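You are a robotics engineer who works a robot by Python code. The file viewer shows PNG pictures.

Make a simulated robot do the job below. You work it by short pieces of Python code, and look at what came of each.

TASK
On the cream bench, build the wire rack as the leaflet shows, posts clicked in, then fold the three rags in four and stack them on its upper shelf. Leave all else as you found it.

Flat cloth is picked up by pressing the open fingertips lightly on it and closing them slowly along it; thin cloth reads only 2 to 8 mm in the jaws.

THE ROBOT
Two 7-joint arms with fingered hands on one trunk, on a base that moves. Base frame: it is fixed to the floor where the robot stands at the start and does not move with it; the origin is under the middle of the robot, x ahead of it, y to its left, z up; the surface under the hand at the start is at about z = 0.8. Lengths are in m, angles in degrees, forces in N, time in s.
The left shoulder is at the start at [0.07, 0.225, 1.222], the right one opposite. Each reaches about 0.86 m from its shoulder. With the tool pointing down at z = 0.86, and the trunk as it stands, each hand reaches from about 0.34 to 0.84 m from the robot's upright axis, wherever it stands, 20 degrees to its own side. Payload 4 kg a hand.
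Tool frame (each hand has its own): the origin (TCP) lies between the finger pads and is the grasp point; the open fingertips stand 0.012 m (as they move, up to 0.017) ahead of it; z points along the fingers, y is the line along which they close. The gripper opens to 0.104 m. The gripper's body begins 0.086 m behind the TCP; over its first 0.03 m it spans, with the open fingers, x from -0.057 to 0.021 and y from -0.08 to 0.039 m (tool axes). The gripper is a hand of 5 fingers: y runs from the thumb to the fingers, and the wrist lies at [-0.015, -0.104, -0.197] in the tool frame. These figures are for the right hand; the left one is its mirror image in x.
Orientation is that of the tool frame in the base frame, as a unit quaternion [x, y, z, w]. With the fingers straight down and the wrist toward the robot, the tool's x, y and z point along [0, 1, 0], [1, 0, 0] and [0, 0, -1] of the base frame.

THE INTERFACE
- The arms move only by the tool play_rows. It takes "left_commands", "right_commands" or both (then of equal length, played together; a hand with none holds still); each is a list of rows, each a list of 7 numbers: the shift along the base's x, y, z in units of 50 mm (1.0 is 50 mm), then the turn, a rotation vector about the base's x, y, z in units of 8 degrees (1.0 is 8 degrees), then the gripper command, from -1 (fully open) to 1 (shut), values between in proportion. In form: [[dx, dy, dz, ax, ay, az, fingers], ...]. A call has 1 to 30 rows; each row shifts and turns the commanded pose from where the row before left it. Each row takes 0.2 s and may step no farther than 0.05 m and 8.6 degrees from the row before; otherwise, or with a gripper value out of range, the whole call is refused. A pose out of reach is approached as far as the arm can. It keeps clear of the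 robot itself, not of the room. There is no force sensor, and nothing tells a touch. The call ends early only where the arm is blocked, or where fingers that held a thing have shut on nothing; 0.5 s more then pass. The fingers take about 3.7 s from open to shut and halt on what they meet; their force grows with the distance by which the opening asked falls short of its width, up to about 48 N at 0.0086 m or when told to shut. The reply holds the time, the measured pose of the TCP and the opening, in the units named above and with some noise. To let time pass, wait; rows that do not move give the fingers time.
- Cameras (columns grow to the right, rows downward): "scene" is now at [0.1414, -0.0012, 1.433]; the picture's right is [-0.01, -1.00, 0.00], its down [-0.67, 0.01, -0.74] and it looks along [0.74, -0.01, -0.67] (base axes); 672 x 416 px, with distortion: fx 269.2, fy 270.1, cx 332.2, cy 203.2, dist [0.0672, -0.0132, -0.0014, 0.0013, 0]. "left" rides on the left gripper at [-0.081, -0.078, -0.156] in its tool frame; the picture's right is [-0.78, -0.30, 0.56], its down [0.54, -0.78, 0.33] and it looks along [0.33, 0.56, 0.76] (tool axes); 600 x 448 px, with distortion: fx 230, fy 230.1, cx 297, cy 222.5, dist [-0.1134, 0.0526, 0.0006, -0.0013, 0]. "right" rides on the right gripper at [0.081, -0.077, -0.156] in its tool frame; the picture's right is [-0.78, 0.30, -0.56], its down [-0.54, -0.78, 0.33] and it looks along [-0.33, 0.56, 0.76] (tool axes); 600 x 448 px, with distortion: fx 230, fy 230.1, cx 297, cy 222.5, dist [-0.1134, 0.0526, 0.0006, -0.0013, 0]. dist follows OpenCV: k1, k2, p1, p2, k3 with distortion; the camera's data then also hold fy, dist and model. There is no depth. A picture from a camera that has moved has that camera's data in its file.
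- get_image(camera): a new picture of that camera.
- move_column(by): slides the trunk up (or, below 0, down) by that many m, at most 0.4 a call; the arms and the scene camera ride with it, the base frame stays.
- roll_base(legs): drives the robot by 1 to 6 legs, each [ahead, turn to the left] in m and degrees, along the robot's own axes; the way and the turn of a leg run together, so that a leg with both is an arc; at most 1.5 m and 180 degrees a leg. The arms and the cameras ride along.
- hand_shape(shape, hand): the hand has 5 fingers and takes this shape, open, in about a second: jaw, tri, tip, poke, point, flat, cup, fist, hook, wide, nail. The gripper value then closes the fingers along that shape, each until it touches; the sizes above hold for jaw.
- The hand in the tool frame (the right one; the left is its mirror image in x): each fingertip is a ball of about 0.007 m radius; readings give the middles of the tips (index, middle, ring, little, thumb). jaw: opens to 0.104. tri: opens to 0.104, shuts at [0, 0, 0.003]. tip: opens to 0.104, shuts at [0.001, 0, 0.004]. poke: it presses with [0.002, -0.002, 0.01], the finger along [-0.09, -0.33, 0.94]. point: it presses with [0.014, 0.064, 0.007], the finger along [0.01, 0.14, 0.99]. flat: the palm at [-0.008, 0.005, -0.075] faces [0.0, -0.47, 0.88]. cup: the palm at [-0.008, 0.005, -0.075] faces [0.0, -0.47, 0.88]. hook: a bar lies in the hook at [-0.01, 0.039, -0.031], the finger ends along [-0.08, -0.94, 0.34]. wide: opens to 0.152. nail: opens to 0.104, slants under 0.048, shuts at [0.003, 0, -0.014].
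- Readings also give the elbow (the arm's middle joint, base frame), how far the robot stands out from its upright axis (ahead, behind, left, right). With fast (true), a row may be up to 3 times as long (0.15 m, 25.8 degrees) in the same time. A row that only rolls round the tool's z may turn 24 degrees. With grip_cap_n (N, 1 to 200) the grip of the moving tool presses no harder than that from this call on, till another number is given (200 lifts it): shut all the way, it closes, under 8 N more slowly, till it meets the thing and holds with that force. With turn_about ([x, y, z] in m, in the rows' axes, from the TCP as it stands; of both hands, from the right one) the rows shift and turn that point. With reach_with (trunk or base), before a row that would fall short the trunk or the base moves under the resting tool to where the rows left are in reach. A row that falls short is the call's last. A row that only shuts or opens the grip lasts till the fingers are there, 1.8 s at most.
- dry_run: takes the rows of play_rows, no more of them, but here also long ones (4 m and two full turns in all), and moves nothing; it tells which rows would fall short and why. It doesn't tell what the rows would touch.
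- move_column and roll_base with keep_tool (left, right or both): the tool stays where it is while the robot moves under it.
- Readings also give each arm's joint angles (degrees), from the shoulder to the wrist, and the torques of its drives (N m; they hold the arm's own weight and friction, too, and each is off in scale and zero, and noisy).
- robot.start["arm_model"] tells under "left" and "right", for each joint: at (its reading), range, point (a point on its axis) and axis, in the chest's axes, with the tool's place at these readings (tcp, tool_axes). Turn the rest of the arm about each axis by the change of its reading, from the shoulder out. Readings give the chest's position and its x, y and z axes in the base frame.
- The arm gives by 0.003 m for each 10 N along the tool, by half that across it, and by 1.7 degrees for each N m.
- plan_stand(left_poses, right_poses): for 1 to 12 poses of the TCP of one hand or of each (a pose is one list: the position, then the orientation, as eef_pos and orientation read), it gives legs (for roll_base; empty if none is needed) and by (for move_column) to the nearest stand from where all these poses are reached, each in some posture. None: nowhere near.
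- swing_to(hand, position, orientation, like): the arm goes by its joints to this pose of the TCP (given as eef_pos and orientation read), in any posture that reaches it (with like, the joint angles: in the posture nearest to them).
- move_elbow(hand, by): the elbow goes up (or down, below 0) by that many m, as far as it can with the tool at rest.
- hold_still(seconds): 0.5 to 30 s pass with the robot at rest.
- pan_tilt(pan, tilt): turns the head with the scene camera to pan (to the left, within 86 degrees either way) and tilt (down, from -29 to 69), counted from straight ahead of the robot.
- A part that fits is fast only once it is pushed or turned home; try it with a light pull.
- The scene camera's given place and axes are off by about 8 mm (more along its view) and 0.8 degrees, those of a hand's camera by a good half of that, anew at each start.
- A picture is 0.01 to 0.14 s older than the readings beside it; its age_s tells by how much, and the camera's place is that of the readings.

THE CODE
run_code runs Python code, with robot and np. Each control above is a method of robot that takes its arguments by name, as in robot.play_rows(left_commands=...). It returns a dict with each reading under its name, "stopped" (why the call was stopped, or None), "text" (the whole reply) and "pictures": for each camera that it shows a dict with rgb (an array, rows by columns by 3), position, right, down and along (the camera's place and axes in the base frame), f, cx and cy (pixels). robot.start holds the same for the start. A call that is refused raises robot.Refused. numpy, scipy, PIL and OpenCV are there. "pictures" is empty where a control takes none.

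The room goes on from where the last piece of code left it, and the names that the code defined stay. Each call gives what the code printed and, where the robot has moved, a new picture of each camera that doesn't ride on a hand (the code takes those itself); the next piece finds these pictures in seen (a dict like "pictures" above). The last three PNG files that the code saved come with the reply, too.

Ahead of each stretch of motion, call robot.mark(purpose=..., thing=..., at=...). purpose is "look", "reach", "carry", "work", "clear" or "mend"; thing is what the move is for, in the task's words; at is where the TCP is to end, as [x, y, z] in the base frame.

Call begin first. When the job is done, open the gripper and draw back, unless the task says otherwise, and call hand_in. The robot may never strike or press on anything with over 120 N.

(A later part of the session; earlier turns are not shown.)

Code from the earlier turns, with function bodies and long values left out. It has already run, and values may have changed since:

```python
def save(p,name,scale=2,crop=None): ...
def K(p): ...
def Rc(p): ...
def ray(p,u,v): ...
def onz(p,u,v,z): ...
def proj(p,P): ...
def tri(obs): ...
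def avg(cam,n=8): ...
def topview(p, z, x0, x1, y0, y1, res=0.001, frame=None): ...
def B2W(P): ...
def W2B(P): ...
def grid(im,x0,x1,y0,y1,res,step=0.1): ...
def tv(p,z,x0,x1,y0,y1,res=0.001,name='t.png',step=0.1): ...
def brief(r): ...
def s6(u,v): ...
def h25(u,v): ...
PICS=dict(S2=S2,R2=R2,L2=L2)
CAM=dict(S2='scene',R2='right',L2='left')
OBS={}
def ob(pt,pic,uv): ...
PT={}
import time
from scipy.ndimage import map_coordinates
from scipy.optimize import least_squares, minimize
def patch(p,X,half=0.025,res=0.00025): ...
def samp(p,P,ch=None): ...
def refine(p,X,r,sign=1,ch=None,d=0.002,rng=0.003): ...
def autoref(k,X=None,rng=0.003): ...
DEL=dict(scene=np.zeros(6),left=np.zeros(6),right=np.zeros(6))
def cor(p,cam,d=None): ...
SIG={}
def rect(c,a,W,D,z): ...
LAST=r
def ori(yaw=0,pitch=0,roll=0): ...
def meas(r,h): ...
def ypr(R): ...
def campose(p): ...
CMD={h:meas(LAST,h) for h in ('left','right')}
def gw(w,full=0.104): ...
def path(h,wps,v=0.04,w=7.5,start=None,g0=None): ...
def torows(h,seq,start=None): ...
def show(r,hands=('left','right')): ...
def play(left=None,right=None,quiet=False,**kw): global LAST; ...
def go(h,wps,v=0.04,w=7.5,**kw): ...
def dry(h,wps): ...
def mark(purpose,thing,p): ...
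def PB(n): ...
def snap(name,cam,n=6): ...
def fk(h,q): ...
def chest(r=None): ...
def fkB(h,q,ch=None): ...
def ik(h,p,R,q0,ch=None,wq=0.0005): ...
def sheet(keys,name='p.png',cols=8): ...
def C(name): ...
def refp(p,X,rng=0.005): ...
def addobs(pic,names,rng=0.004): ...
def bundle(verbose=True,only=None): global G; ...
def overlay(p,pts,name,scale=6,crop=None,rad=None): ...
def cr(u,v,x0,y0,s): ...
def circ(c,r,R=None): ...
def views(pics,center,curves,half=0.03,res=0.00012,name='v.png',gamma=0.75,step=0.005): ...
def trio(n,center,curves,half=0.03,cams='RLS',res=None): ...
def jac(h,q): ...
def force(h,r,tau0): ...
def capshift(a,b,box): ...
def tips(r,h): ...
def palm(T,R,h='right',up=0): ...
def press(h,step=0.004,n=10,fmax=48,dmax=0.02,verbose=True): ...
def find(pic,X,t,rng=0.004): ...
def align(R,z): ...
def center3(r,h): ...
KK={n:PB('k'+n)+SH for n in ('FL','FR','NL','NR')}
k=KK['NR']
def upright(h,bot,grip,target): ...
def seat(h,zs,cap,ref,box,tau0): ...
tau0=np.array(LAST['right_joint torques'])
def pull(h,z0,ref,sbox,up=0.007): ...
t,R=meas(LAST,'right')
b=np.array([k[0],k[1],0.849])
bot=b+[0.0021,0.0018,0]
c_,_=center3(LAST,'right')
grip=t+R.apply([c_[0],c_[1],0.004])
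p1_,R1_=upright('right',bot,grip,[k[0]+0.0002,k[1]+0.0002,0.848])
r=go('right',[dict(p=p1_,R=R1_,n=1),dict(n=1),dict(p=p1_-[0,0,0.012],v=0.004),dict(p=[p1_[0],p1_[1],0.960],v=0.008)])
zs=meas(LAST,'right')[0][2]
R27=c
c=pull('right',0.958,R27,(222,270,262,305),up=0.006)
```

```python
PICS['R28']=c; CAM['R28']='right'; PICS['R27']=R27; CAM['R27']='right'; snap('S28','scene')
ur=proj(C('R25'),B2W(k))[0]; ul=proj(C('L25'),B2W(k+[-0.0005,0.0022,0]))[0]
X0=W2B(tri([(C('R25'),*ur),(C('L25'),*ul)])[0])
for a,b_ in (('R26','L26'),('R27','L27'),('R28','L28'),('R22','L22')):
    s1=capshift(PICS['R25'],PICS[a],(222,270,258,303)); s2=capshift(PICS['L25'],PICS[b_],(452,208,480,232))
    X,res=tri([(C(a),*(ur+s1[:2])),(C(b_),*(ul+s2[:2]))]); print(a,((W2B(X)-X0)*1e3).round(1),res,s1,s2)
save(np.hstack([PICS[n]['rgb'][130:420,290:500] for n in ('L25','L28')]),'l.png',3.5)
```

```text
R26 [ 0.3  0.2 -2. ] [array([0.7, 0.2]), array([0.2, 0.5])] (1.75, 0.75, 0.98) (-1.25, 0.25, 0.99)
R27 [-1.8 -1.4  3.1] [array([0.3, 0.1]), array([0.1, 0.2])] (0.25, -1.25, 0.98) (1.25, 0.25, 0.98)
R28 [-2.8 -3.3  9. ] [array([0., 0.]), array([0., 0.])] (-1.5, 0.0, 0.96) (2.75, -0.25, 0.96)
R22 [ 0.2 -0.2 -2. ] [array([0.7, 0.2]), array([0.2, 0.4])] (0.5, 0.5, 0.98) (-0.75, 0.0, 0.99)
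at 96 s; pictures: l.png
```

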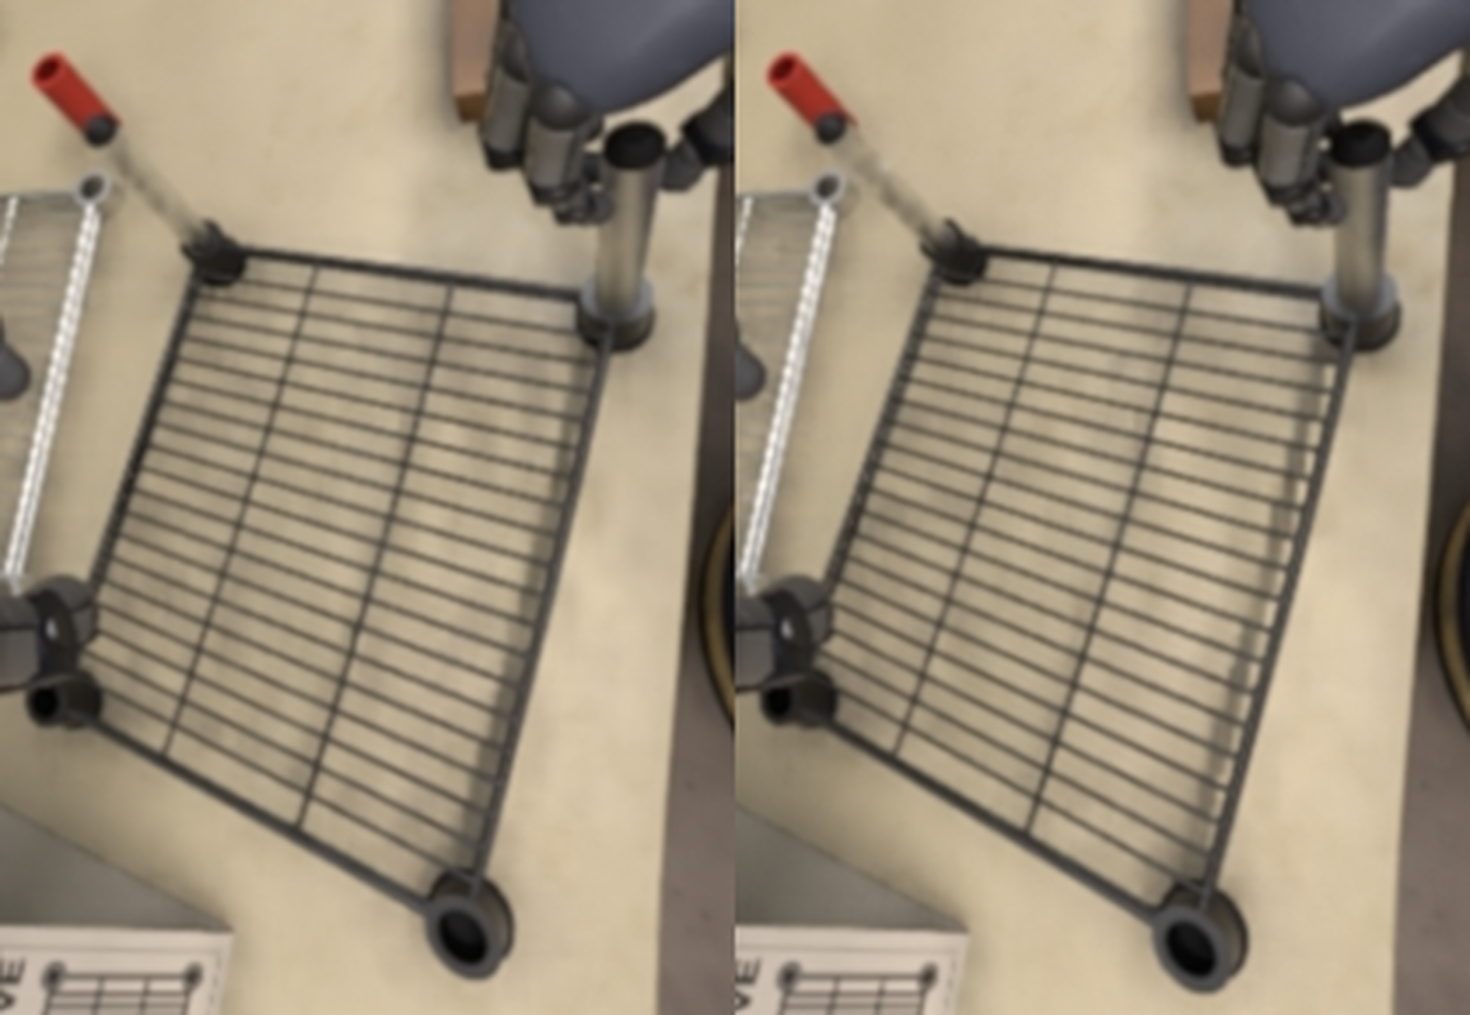

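```python
mark('clear','post',[1.52,0.22,1.10])
p0=CMD['right'][0]
r=go('right',[dict(p=[p0[0],p0[1],0.951],v=0.006),dict(g=gw(0.05),n=1),dict(p=[p0[0],p0[1],1.03],n=3)],grip_cap_n=7)
q1=PB('q1'); mark('reach','post',[q1[0],q1[1],0.948])
pr=path('right',[dict(p=[1.25,0.08,1.08],R=ori(22)),dict(p=[1.53,0.22,1.12],R=ori(30))],v=0.045)
pl=path('left',[dict(p=[1.05,0.15,1.10],R=ori(-46),n=5),dict(p=[q1[0],q1[1],1.02],R=ori(-38),n=8),dict(n=1)])
r=play(left=pl,right=pr)
snap('L29','left'); snap('R29','right'); snap('S29','scene'); save(C('L29'),'l.png',2);save(C('R29'),'r.png',2)
t,R=meas(LAST,'left'); overlay(C('L29'),list(t+R.apply(LAST['left_fingertips']))+[q1-[0,0,s] for s in (0,0.033,0.06,0.09,0.12,0.15)],'o.png',6,(230,190,390,340),0.007)
```

```text
t 99.4 stopped None
  right p [1.1385 0.0426 1.0307] err mm [-0.7  0.2  0.7] ypr [20.   2.   1.2] w 0.049 q [1.7, 22.9, -39.7, 129.5, 2.7, -79.3, 28.0]
t 102.6 stopped None
  left p [1.3    0.1019 1.0193] err mm [-0.   0.1 -0.7] ypr [-38.1   0.1   0.4] w 0.0445 q [47.0, -9.2, -80.5, 78.0, 17.9, -68.7, 47.8]
  right p [1.5287 0.2202 1.1201] err mm [-1.3  0.2  0.1] ypr [30.3 -0.2 -0. ] w 0.049 q [27.7, 54.2, -10.3, 79.6, 74.4, -72.4, -34.1]
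at 103 s; pictures: scene, l.png, r.png, o.png
```

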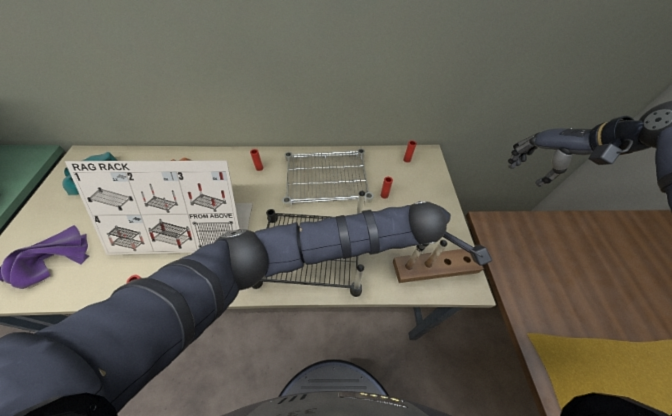

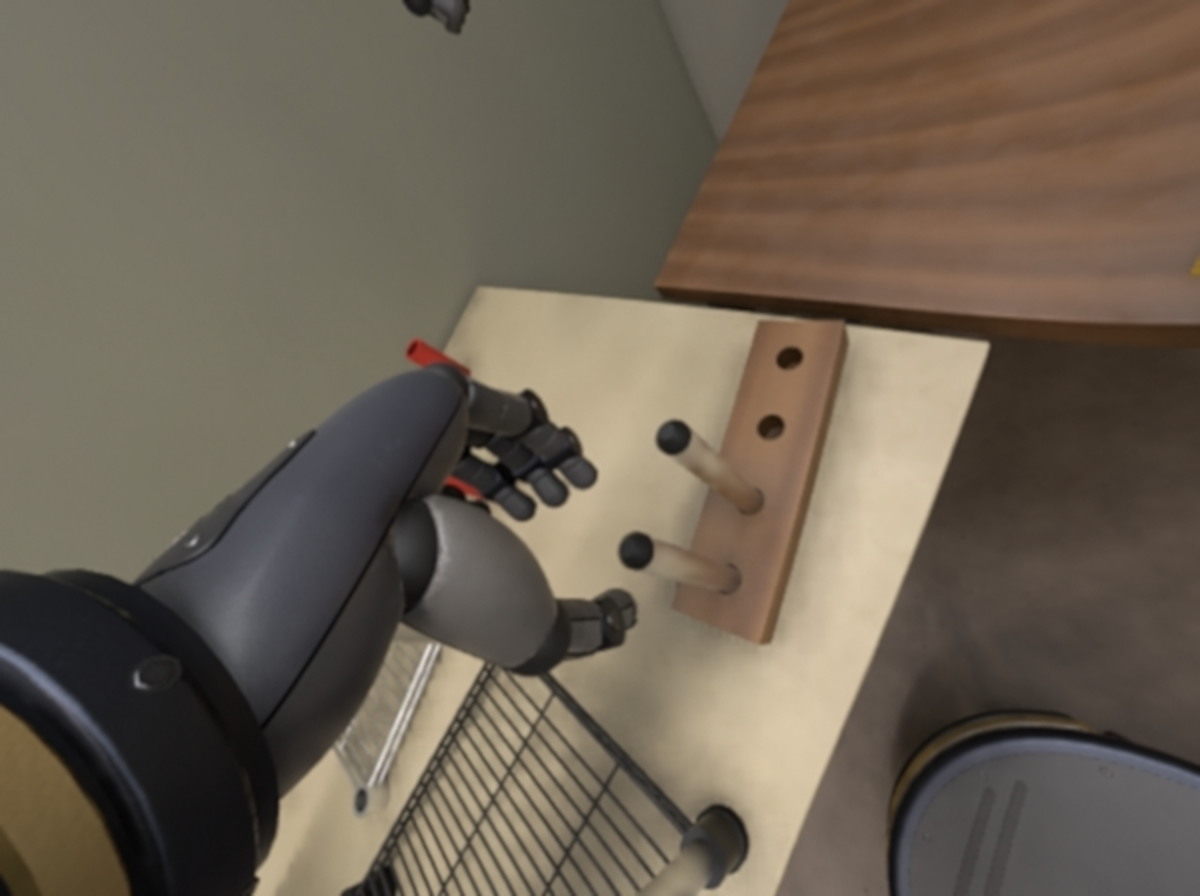

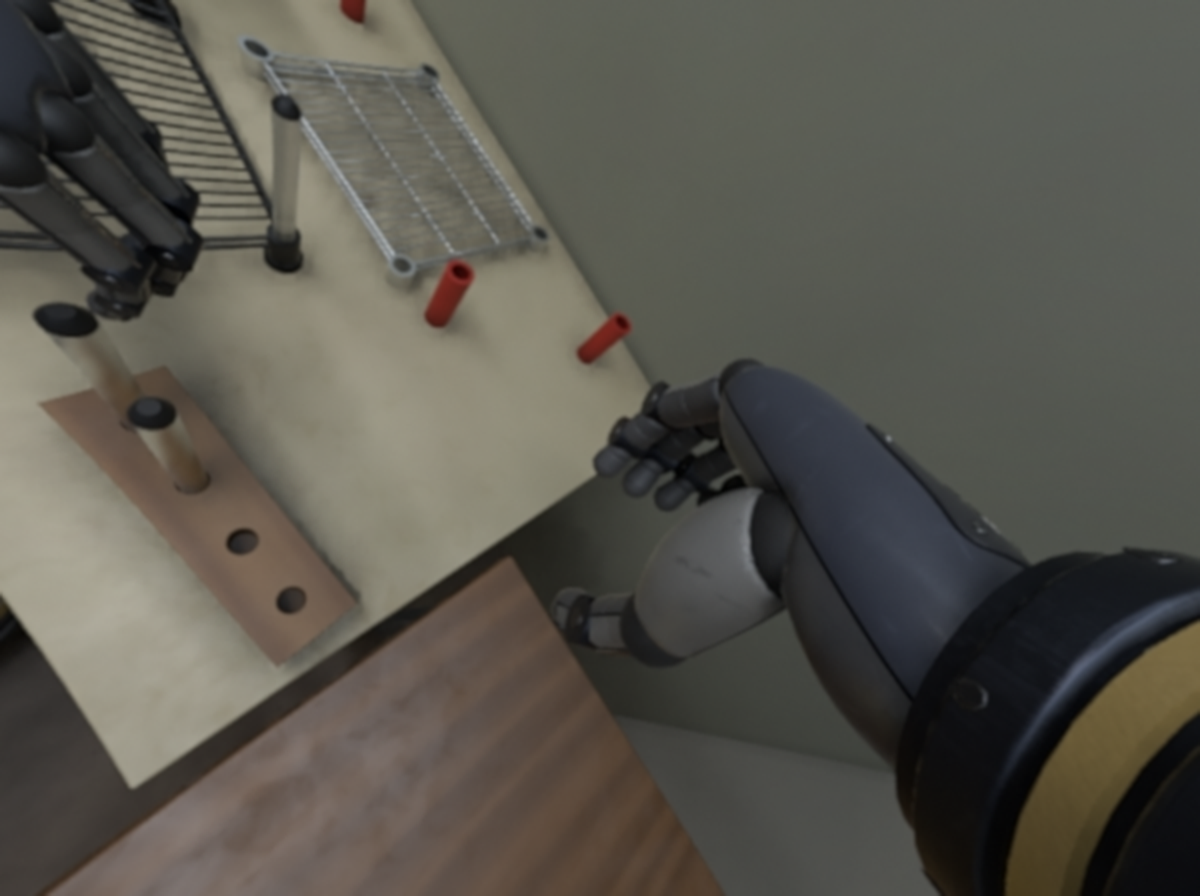

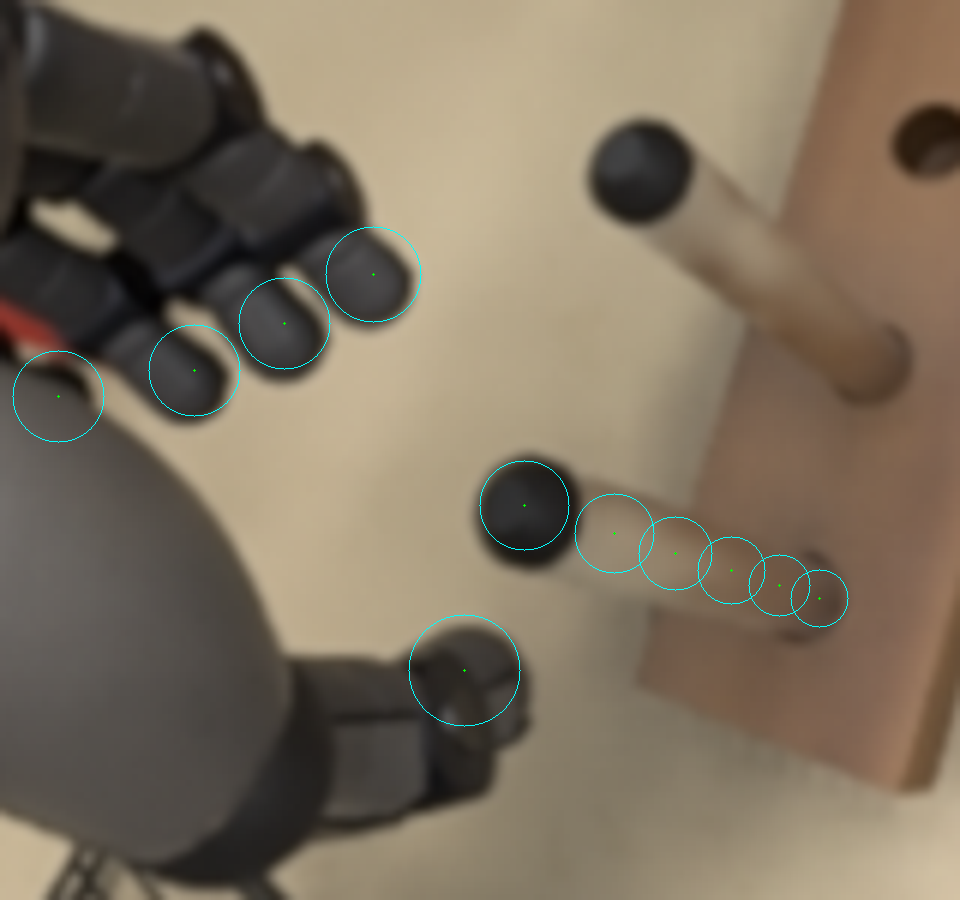

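```python
from scipy.spatial import ConvexHull
def capfit(pic,T,rng=0.004,z=None):
    # fit dark cone silhouette; T bench coords of the top centre; moves in the horizontal plane
    p=C(pic); im=p['rgb'].astype(float).mean(2)
    def f(a):
        c=np.array(T)+[a[0],a[1],0]; uv=proj(p,B2W(np.vstack([circ(c,0.0045)[:-1],circ(c-[0,0,0.007],0.009)[:-1]])))
        H=uv[ConvexHull(uv).vertices]; H2=np.roll(H,-1,0); L=np.linalg.norm(H2-H,axis=1); M=(H+H2)/2; N=(H2-H)[:,::-1]*[1,-1]/L[:,None]
        g=lambda P:map_coordinates(im,[P[:,1],P[:,0]],order=1,mode='nearest')
        e=g(M+N*0.9)-g(M-N*0.9); return -np.sum(L*np.sign(e)*np.sqrt(np.abs(e)))/L.sum()
    g=np.arange(-rng,rng+1e-9,0.001); a=min(([i,j] for i in g for j in g),key=f)
    a=minimize(f,a,method='Nelder-Mead',options=dict(xatol=3e-5,fatol=1e-4,initial_simplex=np.array(a)+np.array([[0,0],[5e-4,0],[0,5e-4]]))).x
    return np.array(T)+[a[0],a[1],0]
for n in ('q1','q2'):
    for pic in ('R6','R15','R29','L29','S29'):
        X=capfit(pic,PB(n)); print(n,pic,((X-PB(n))*1e3).round(1))
        if pic in('R15','R29','L29'): OBS[(n,pic)]=proj(C(pic),B2W(X))[0]; SIG[(n,pic)]=0.4
ks=addobs('L20',['s1','s2','s3','cNR'])+addobs('L29',['s3','cFL'])+addobs('R29',['s2','s3','cNR','cNL','cFR'])+addobs('R15',['s2','s3','cNR'])
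bundle(only=['L20','L29','R29','R15']); sheet(ks+[('q1','L29'),('q2','L29')])
```

```text
q1 R6 [-0.7  1.1  0. ]
q1 R15 [-0.2  1.   0. ]
q1 R29 [-1.   2.4  0. ]
q1 L29 [-1.3  2.6  0. ]
q1 S29 [-3.9 -3.7  0. ]
q2 R6 [-1.2  1.6  0. ]
q2 R15 [-0.6  1.2  0. ]
q2 R29 [-1.3  3.6  0. ]
q2 L29 [-2.1  3.9  0. ]
q2 S29 [0.9 4.5 0. ]
scene mm [-1.1 -3.5 -0.8] deg [-0.06 -0.13 -0.05] sd [2.4 2.2 2.4] [0.14 0.16 0.12]
left mm [ 2.4 -0.7  1.3] deg [0.08 0.79 0.13] sd [1.5 1.2 2.1] [0.1  0.08 0.1 ]
right mm [-0.6 -0.9 -1.6] deg [-0.18 -0.55 -0.03] sd [1.5 1.2 2.1] [0.09 0.09 0.1 ]
G [ 0.9949  0.1697 -0.0885  0.2995  0.2299  0.8445  1.0496  0.4862  0.0551
  0.8267  0.8917  0.9801] 
sd [0.001  0.001  0.0021 0.0006 0.0005 0.0026 0.0012 0.0013 0.0021 0.0026
 0.0026 0.0025]
cFL [0.8937 0.5928 0.8267] {'L29': (-0.2, -0.3)}
cFR [1.1928 0.6092 0.8267] {'R29': (0.2, 0.0)}
cNL [0.9064 0.3632 0.8267] {'R29': (0.1, 0.1)}
cNR [1.2054 0.3797 0.8267] {'L20': (0.1, -0.1), 'R29': (0.2, -0.1), 'R15': (-0.0, -0.1)}
kFL [0.8559 0.2974 0.8445] {}
kFR [1.1542 0.2709 0.8445] {}
kNL [0.8356 0.0684 0.8445] {}
kNR [1.1339 0.042  0.8445] {}
p1 [1.2966 0.1034 0.9801] {}
p2 [1.356  0.1124 0.9802] {}
p3 [1.4156 0.1212 0.98  ] {}
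p4 [1.4747 0.1294 0.98  ] {}
q1 [1.2997 0.1036 0.98  ] {'R15': (-0.0, 0.1), 'R29': (-0.2, 0.1), 'L29': (-0.2, 0.1)}
q2 [1.3594 0.1111 0.9795] {'R15': (0.1, -0.4), 'R29': (-0.5, 0.3), 'L29': (0.4, -0.1)}
q3 [1.419 0.117 0.98 ] {}
q4 [1.4942 0.1113 0.9792] {}
s1 [0.7776 0.5416 0.8917] {'L20': (0.0, -0.0)}
s2 [1.2679 0.399  0.8918] {'L20': (0.1, 0.0), 'R29': (0.1, -0.1), 'R15': (-0.1, 0.2)}
s3 [1.3823 0.5804 0.8916] {'L20': (-0.0, 0.1), 'L29': (-0.0, 0.2), 'R29': (-0.0, 0.0), 'R15': (-0.1, -0.1)}
s4 [0.5369 0.0541 0.8917] {}
at 103 s; pictures: p.png
```

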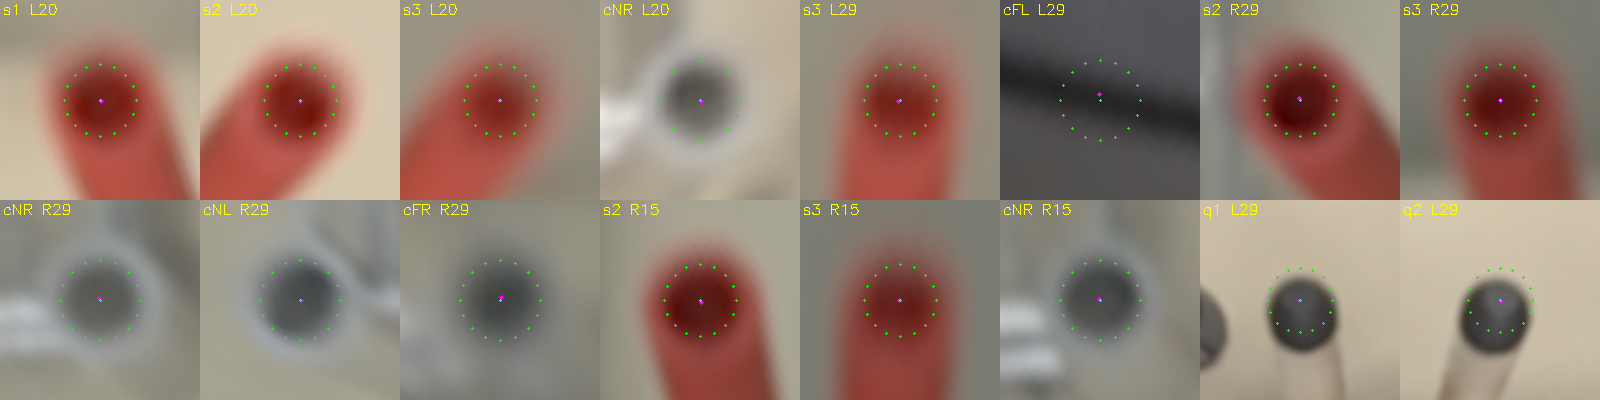

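```python
del OBS[('cFL','L29')]
for n,m in (('q1','q5'),('q2','q6')):
    PT[m]=PT[n].copy()
    for pic in ('R29','L29'): OBS[(m,pic)]=OBS.pop((n,pic)); SIG[(m,pic)]=0.4
EXTRA=[lambda d,g,P:[(P[n][2]-g[11])/0.0005 for n in ('q1','q2','q3','q5','q6')]+[(P['q4'][2]-g[11]+0.001)/0.001]]
bundle(verbose=False); print({c:((DEL[c][:3]*1e3).round(1),np.degrees(DEL[c][3:]).round(2)) for c in DEL}); print(PB('q5'),PB('q6'))
q=PB('q5'); Rg=ori(-38); pg=np.array([q[0],q[1],0.948])-Rg.apply([0.0,0.0,0])
r=go('left',[dict(p=pg+[0,0,0.05],n=1),dict(p=pg,n=3),dict(g=gw(0.028),n=1),dict(n=1)]); print(tips(r,'left'))
c=snap('L30','left');t,R=meas(LAST,'left'); T=capfit('L30',q); print(T,'post in tool',R.inv().apply(T-[0,0,0.036]-t))
overlay(c,list(t+R.apply(LAST['left_fingertips']))+[T-[0,0,s] for s in (0,0.036,0.06,0.09,0.12,0.15)],'o.png',8,(230,200,370,320),0.0062)
```

```text
{'scene': (array([-1.5, -3.1, -0.7]), array([-0.03, -0.05,  0.05])), 'left': (array([ 1.2, -1.4,  2. ]), array([0.11, 0.91, 0.13])), 'right': (array([-1.1, -0.6, -1.7]), array([-0.23, -0.44,  0.09]))}
[1.3004 0.1046 0.9805] [1.3598 0.1124 0.9804]
t 105.4 stopped None
  left p [1.3012 0.105  0.9477] err mm [ 0.8  0.3 -0.3] ypr [-38.1   0.1   0.2] w 0.0274 q [47.3, -10.5, -89.9, 66.6, 18.2, -56.2, 54.0]
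[[-5.7, 22.0, 3.7], [11.0, 21.4, 4.6], [-0.1, -23.3, 3.4]]
[1.2987 0.1077 0.9805] post in tool [0.0036 0.0006 0.0033]
at 106 s; pictures: scene, o.png
```

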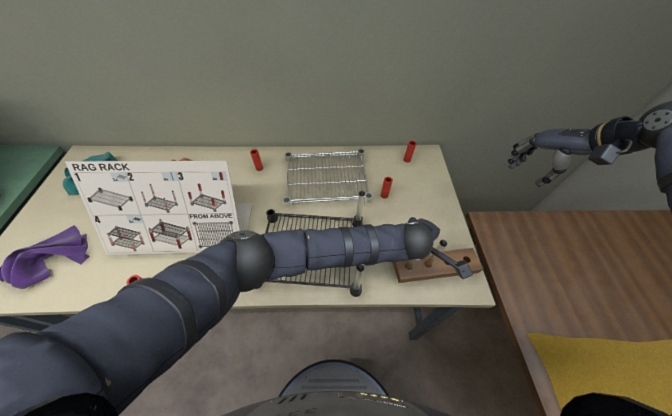

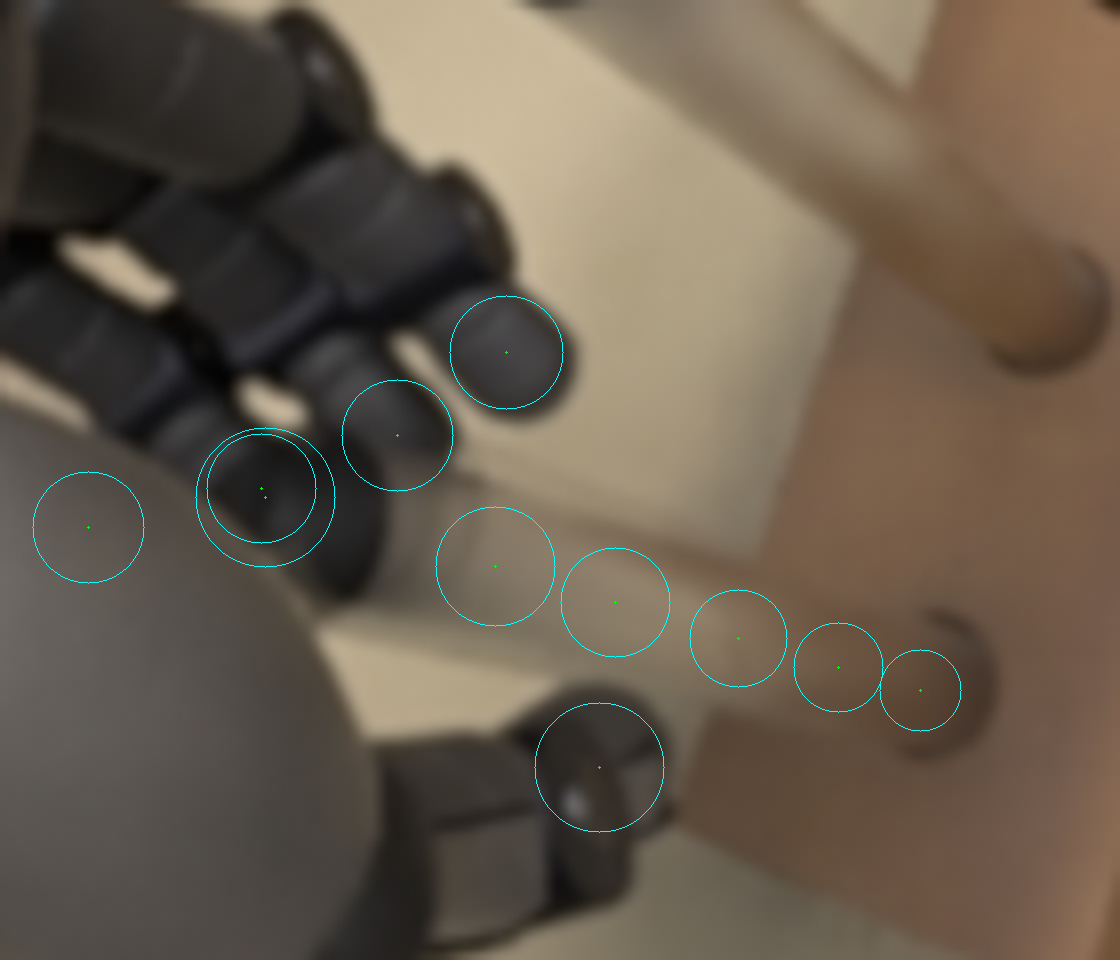

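```python
snap('R30','right')
views(['L29','L30','R30'],q,[(circ(q,0.0045),(0,255,0)),(circ(q-[0,0,0.007],0.009),(0,255,0)),(circ(q-[0,0,0.036],0.009),(255,0,255))],name='w.png',gamma=0.5,half=0.03,res=0.00012)
q_=PB('q6'); print(capfit('L30',q_)-q_,capfit('R30',q_)-q_)
save(C('R30'),'r.png',8,(0,100,150,260))
```

```text
[-0.     -0.0006  0.    ] [-0.0007 -0.      0.    ]
at 106 s; pictures: w.png, r.png
```

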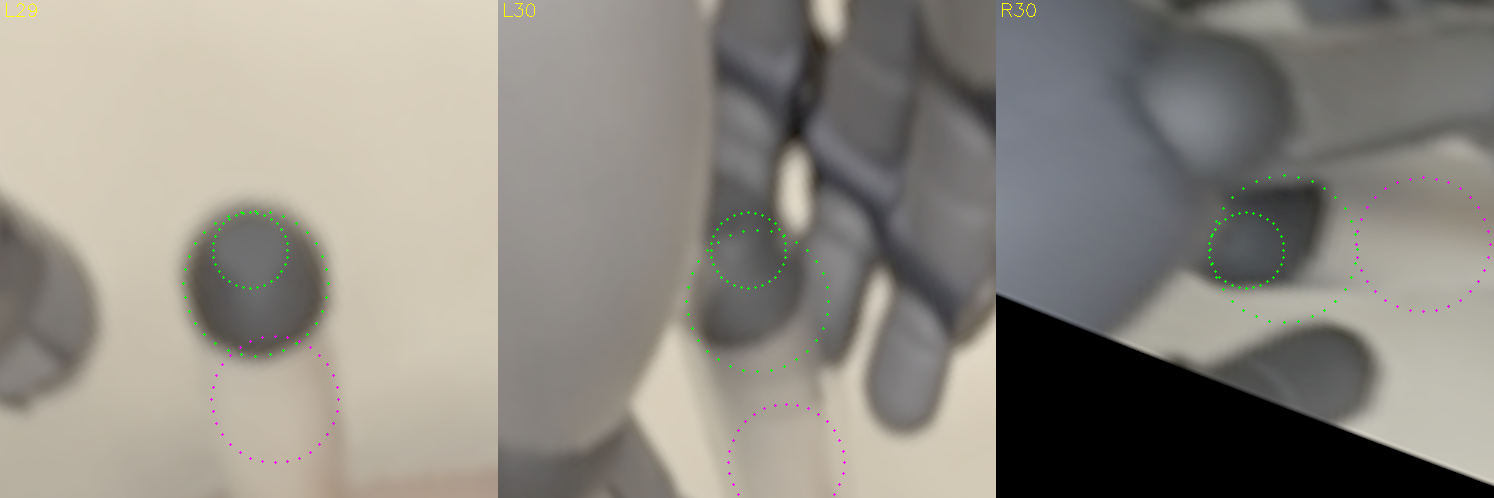

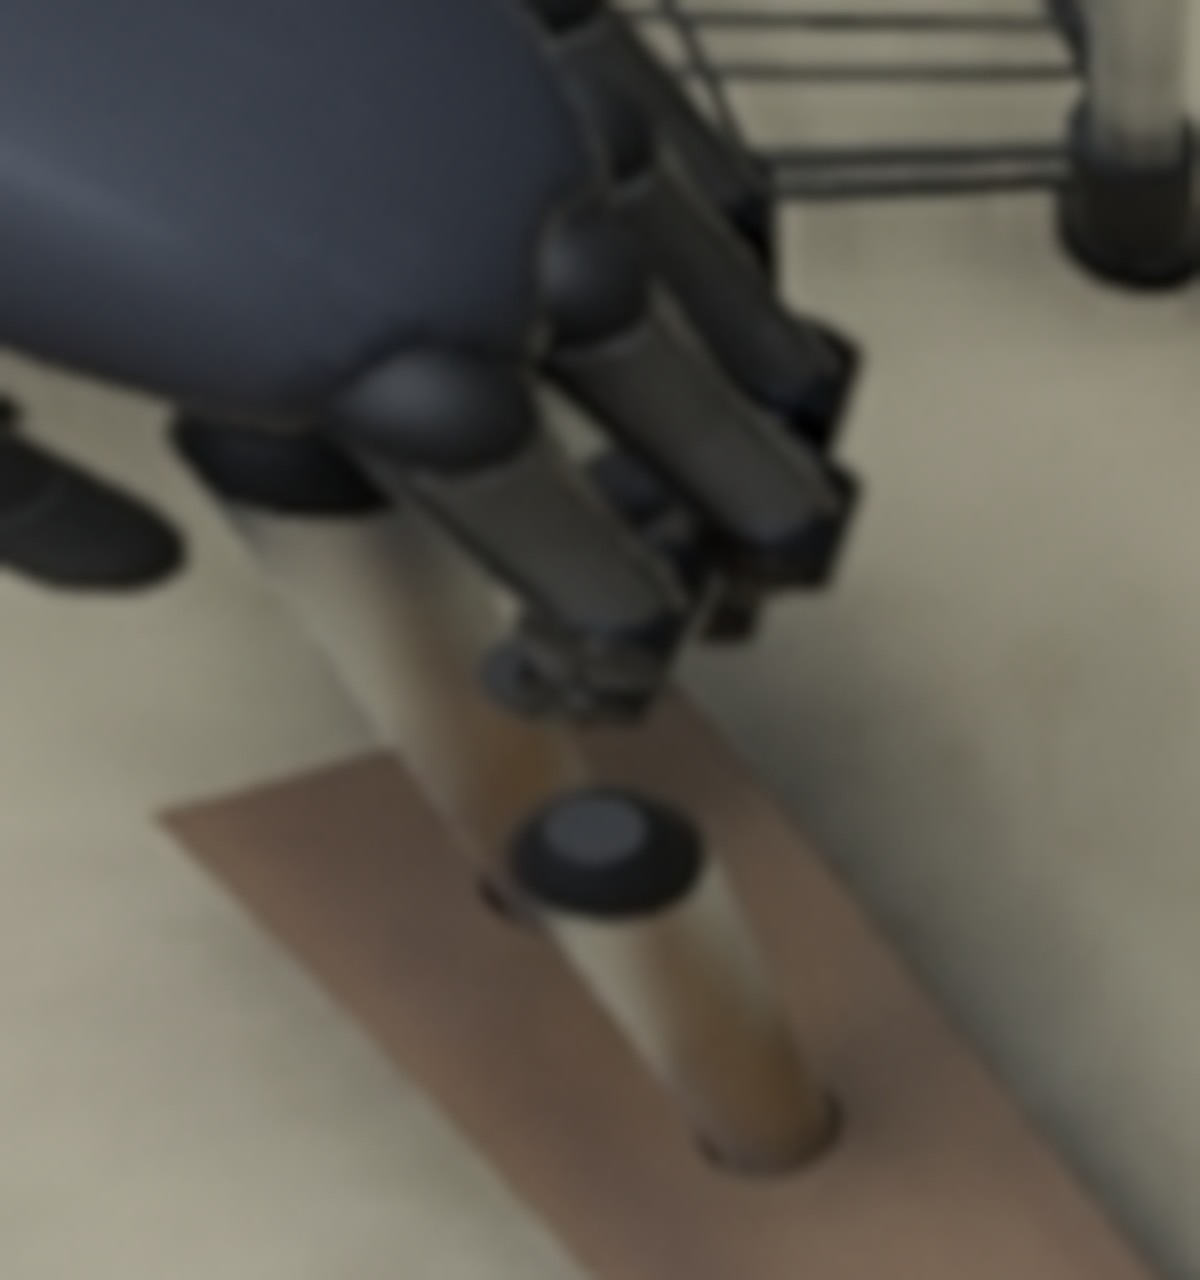

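```python
r=robot.hold_still(seconds=1.0); LAST=r; print(tips(r,'left'))
snap('L31','left'); snap('R31','right')
views(['L30','L31','R31'],q,[(circ(q,0.0045),(0,255,0)),(circ(q-[0,0,0.007],0.009),(0,255,0)),(circ(q-[0,0,0.036],0.009),(255,0,255))],name='w.png',gamma=0.5,half=0.03,res=0.00012)
```

```text
[[-5.6, 21.1, 3.5], [11.0, 21.4, 4.6], [0.6, -21.8, 3.1]]
at 107 s; pictures: scene, w.png
```

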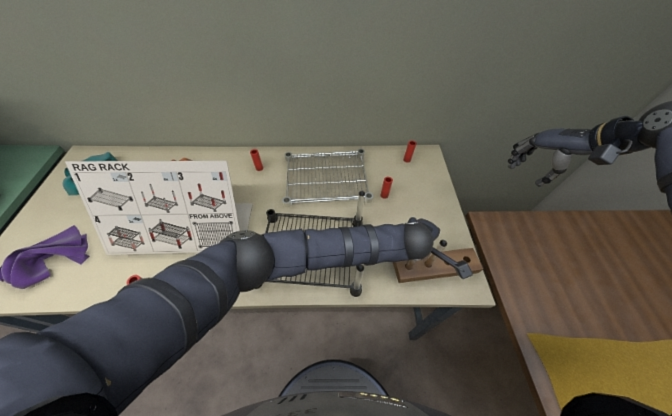

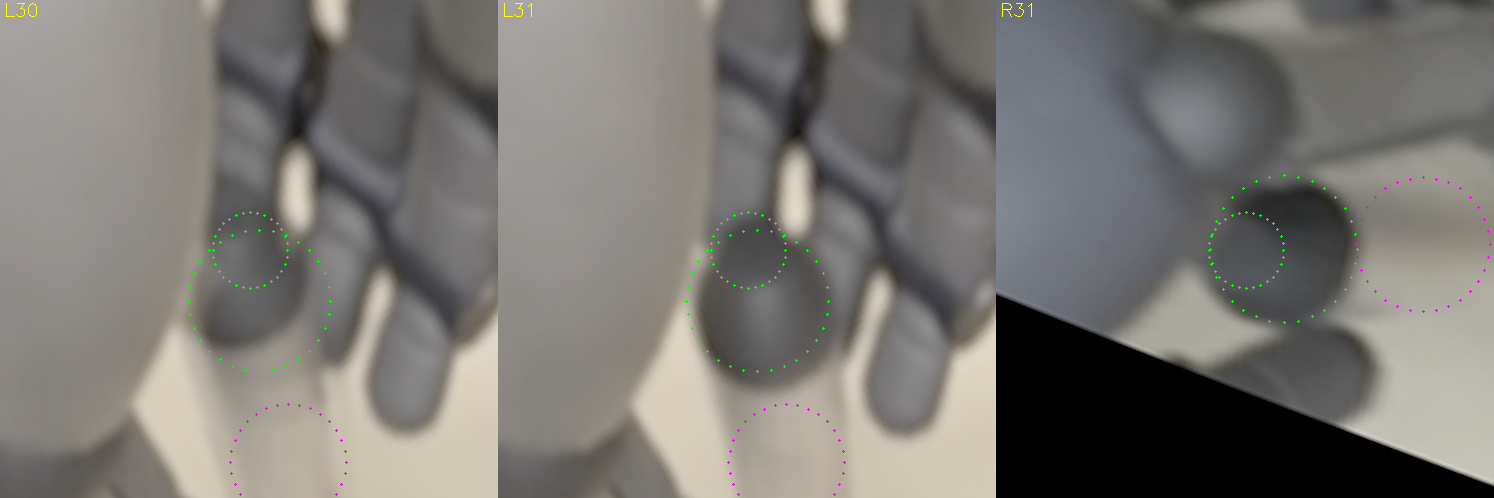

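```python
def pinch(h,ws,cap0=5,cap=7):
    r=go(h,[dict(g=gw(w),n=1) for w in ws],grip_cap_n=cap0,quiet=True); c_,rad=center3(r,h); print(tips(r,h),c_,rad)
    if abs(c_[0]-(0.002 if h=='left' else -0.002))<0.0035:
        r=go(h,[dict(g=1,n=1),dict(n=1)],grip_cap_n=cap); print(tips(r,h),center3(r,h))
    return r
r=pinch('left',[0.0245,0.021,0.018,0.015])
c=snap('L32','left');t,R=meas(LAST,'left'); overlay(c,list(t+R.apply(LAST['left_fingertips']))+[q-[0,0,s] for s in (0,0.036,0.06,0.09,0.12,0.15)],'o.png',6,(230,200,370,320),0.0062)
```

```text
[[-5.8, 14.0, 4.0], [11.6, 13.9, 3.9], [0.1, -15.5, 2.4]] [0.0028 0.0004] 0.016115951160305873
t 109.5 stopped None
  left p [1.3013 0.105  0.9477] err mm [ 0.9  0.3 -0.3] ypr [-38.1   0.1   0.2] w 0.0141 q [47.3, -10.5, -89.9, 66.6, 18.2, -56.2, 54.0]
[[-5.8, 14.0, 4.0], [11.3, 14.1, 3.7], [-0.5, -13.5, 4.0]] (array([0.0028, 0.0014]), np.float64(0.01526757680989948))
at 110 s; pictures: scene, o.png
```

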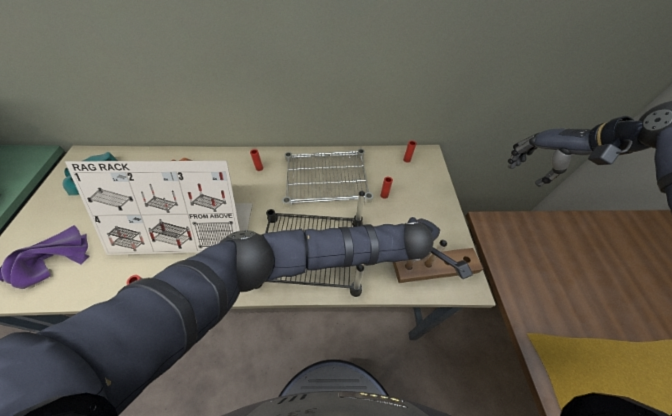

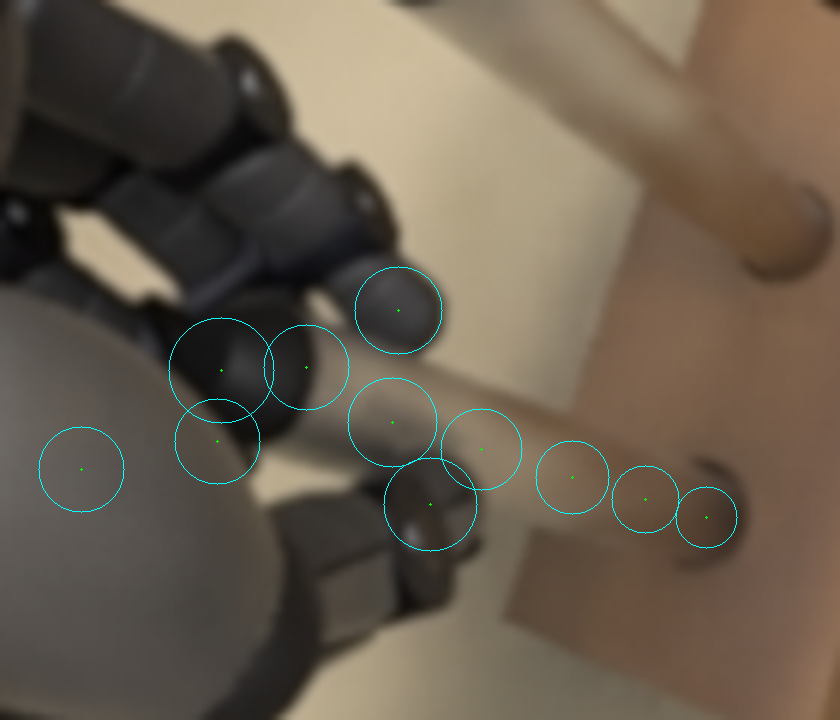

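```python
k=KK['FL']; p0=CMD['left'][0]; Rk=ori(-15)
mark('carry','post',[k[0],k[1],0.955])
r=go('left',[dict(p=p0+[0,0,0.04],v=0.014),dict(p=[1.28,0.125,1.02],n=2),dict(p=[1.15,0.16,1.025],R=ori(-31)),dict(p=[1.0,0.22,1.02],R=ori(-22)),dict(p=[k[0]+0.02,k[1]-0.01,1.012],R=Rk),dict(p=np.array([k[0],k[1],1.0])-Rk.apply([0.001,0,0]),n=2),dict(n=1)])
print(tips(r,'left'),center3(r,'left'))
t,R=meas(LAST,'left'); b=t+R.apply([0.0,-0.001,0.142]); print(b,k)
trio(33,k,[(circ(k,0.0095),(0,255,0)),(circ(k,0.0145),(0,255,0)),(circ(b,0.009),(255,0,255))])
```

```text
t 114.1 stopped None
  left p [0.8594 0.3005 0.9987] err mm [-0.6  0.6 -1.3] ypr [-15.2   0.1   0.3] w 0.0114 q [55.8, 40.2, -76.1, 78.0, 46.2, -43.3, 33.5]
[[-5.5, 12.7, 4.4], [11.3, 14.1, 3.7], [-0.2, -13.1, 2.7]] (array([0.0039, 0.0012]), np.float64(0.01487158425650028))
[0.8584 0.2998 0.8567] [0.8589 0.3002 0.844 ]
at 114 s; pictures: scene, v.png
```

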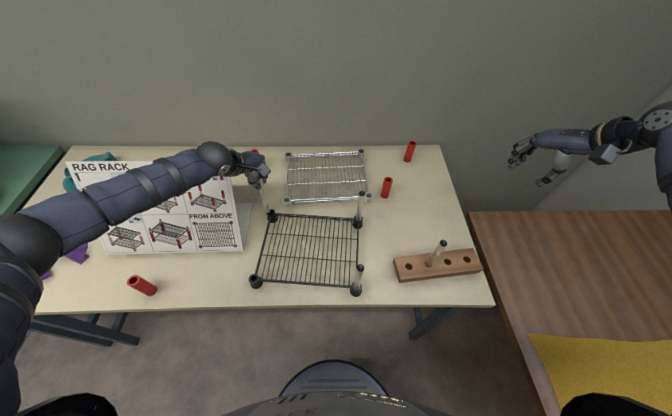

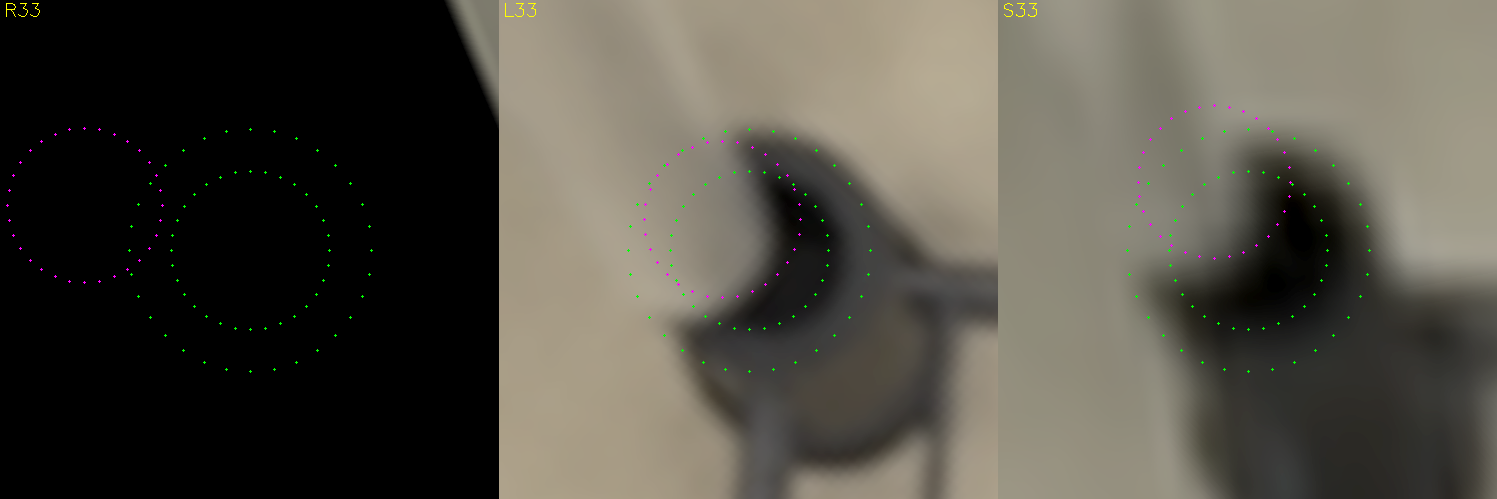

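```python
k=k+[0.0007,-0.0007,0]; bot=b+[-0.004,-0.0026,0]; c_,_=center3(LAST,'left'); grip=t+R.apply([c_[0]-0.001,c_[1],0.004])
p1_,R1_=upright('left',bot,grip,[k[0],k[1],0.849]); print(p1_,ypr(R1_))
r=go('left',[dict(p=p1_,R=R1_,n=2),dict(n=1)])
b=np.array([k[0],k[1],0.849])
trio(34,k,[(circ(k,0.0095),(0,255,0)),(circ(k,0.0145),(0,255,0)),(circ(b,0.009),(255,0,255))],cams='LS')
```

```text
[0.8626 0.2968 0.9924] [-14.9912   2.3242  -0.435 ]
t 114.8 stopped None
  left p [0.8628 0.2968 0.9909] err mm [ 0.1  0.  -1.5] ypr [-14.7   2.2  -0.3] w 0.0114 q [53.5, 40.7, -75.3, 79.2, 42.2, -40.9, 36.8]
at 115 s; pictures: scene, v.png
```

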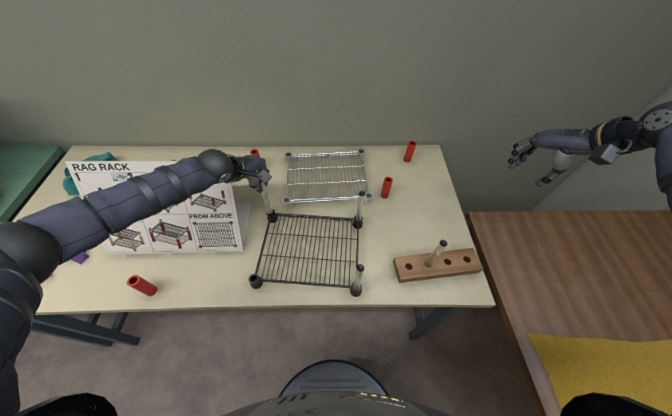

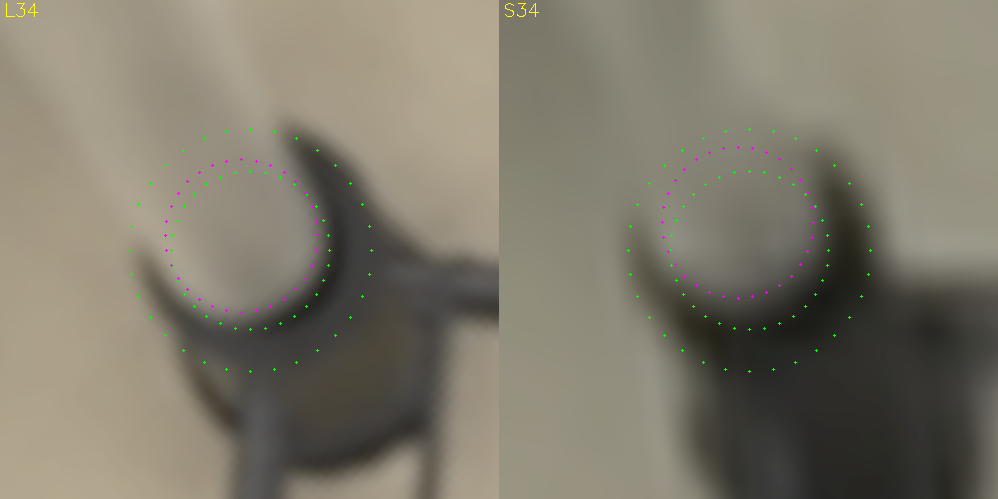

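```python
p1_=CMD['left'][0]; LB=(252,246,270,268); LS=(338,270,376,305)
r=go('left',[dict(p=p1_-[0,0,0.012],v=0.004),dict(p=[p1_[0],p1_[1],0.962],v=0.008)])
c=snap('L35','left',3); s=capshift(PICS['L34'],c,LB); print('slip',s,tips(r,'left')); tau0=np.array(r['left_joint torques'])
if abs(s[0])<2:
    mark('work','post',[p1_[0],p1_[1],0.952])
    c=seat('left',[0.956],7,PICS['L35'],LB,tau0)
    c=seat('left',[0.948,0.9415],24,PICS['L35'],LB,tau0)
    snap('L36','left',3); snap('S36','scene',3)
save(np.hstack([PICS['L35']['rgb'][230:330,240:400],c['rgb'][230:330,240:400]]),'l.png',4.5)
```

```text
t 116.5 stopped None
  left p [0.8629 0.297  0.9611] err mm [ 0.2  0.2 -0.9] ypr [-14.7   2.2  -0.3] w 0.0091 q [51.2, 38.5, -75.5, 74.6, 40.7, -37.4, 36.2]
slip (-2.25, 2.75, 0.75) [[-6.3, 7.7, 3.1], [10.3, 9.6, 4.1], [-2.2, -4.8, 0.5]]
at 117 s; pictures: scene, l.png
```

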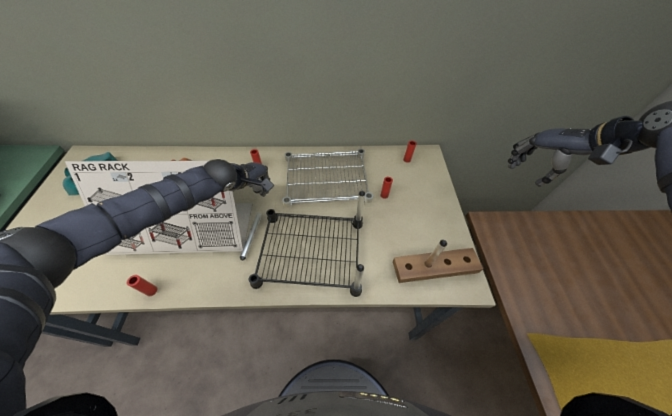

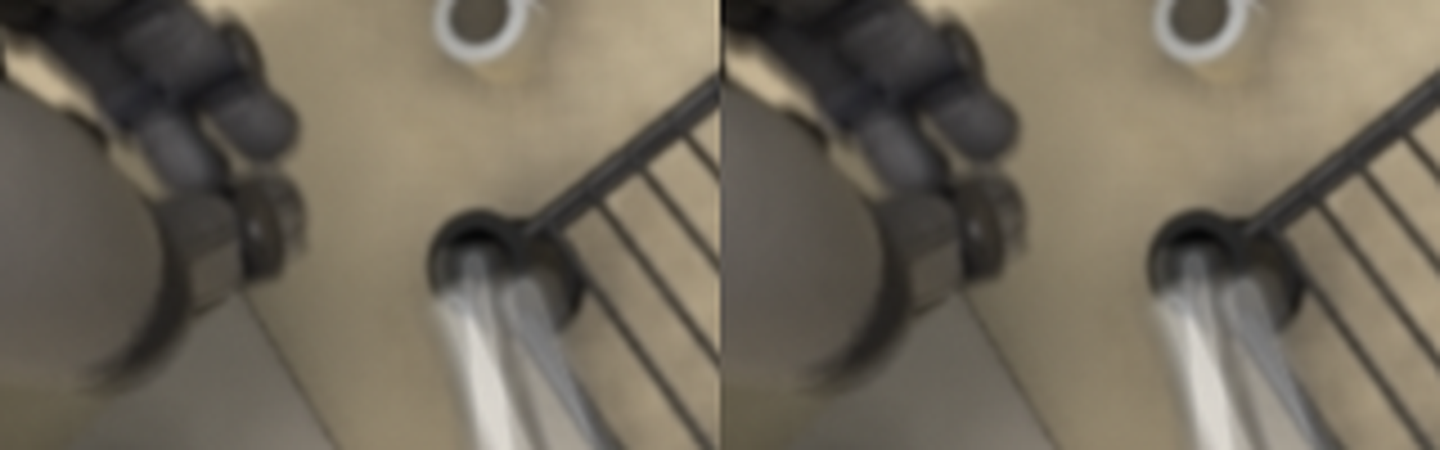

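```python
time.sleep(2)
snap('L37','left'); snap('S37','scene'); save(C('L37'),'l.png',2.5); save(C('S37'),'s.png',9,(190,160,340,310))
tv(C('L37'),0.81,0.7,1.0,0.0,0.4,0.0004,step=0.05)
```

```text
at 117 s; pictures: l.png, s.png, t.png
```

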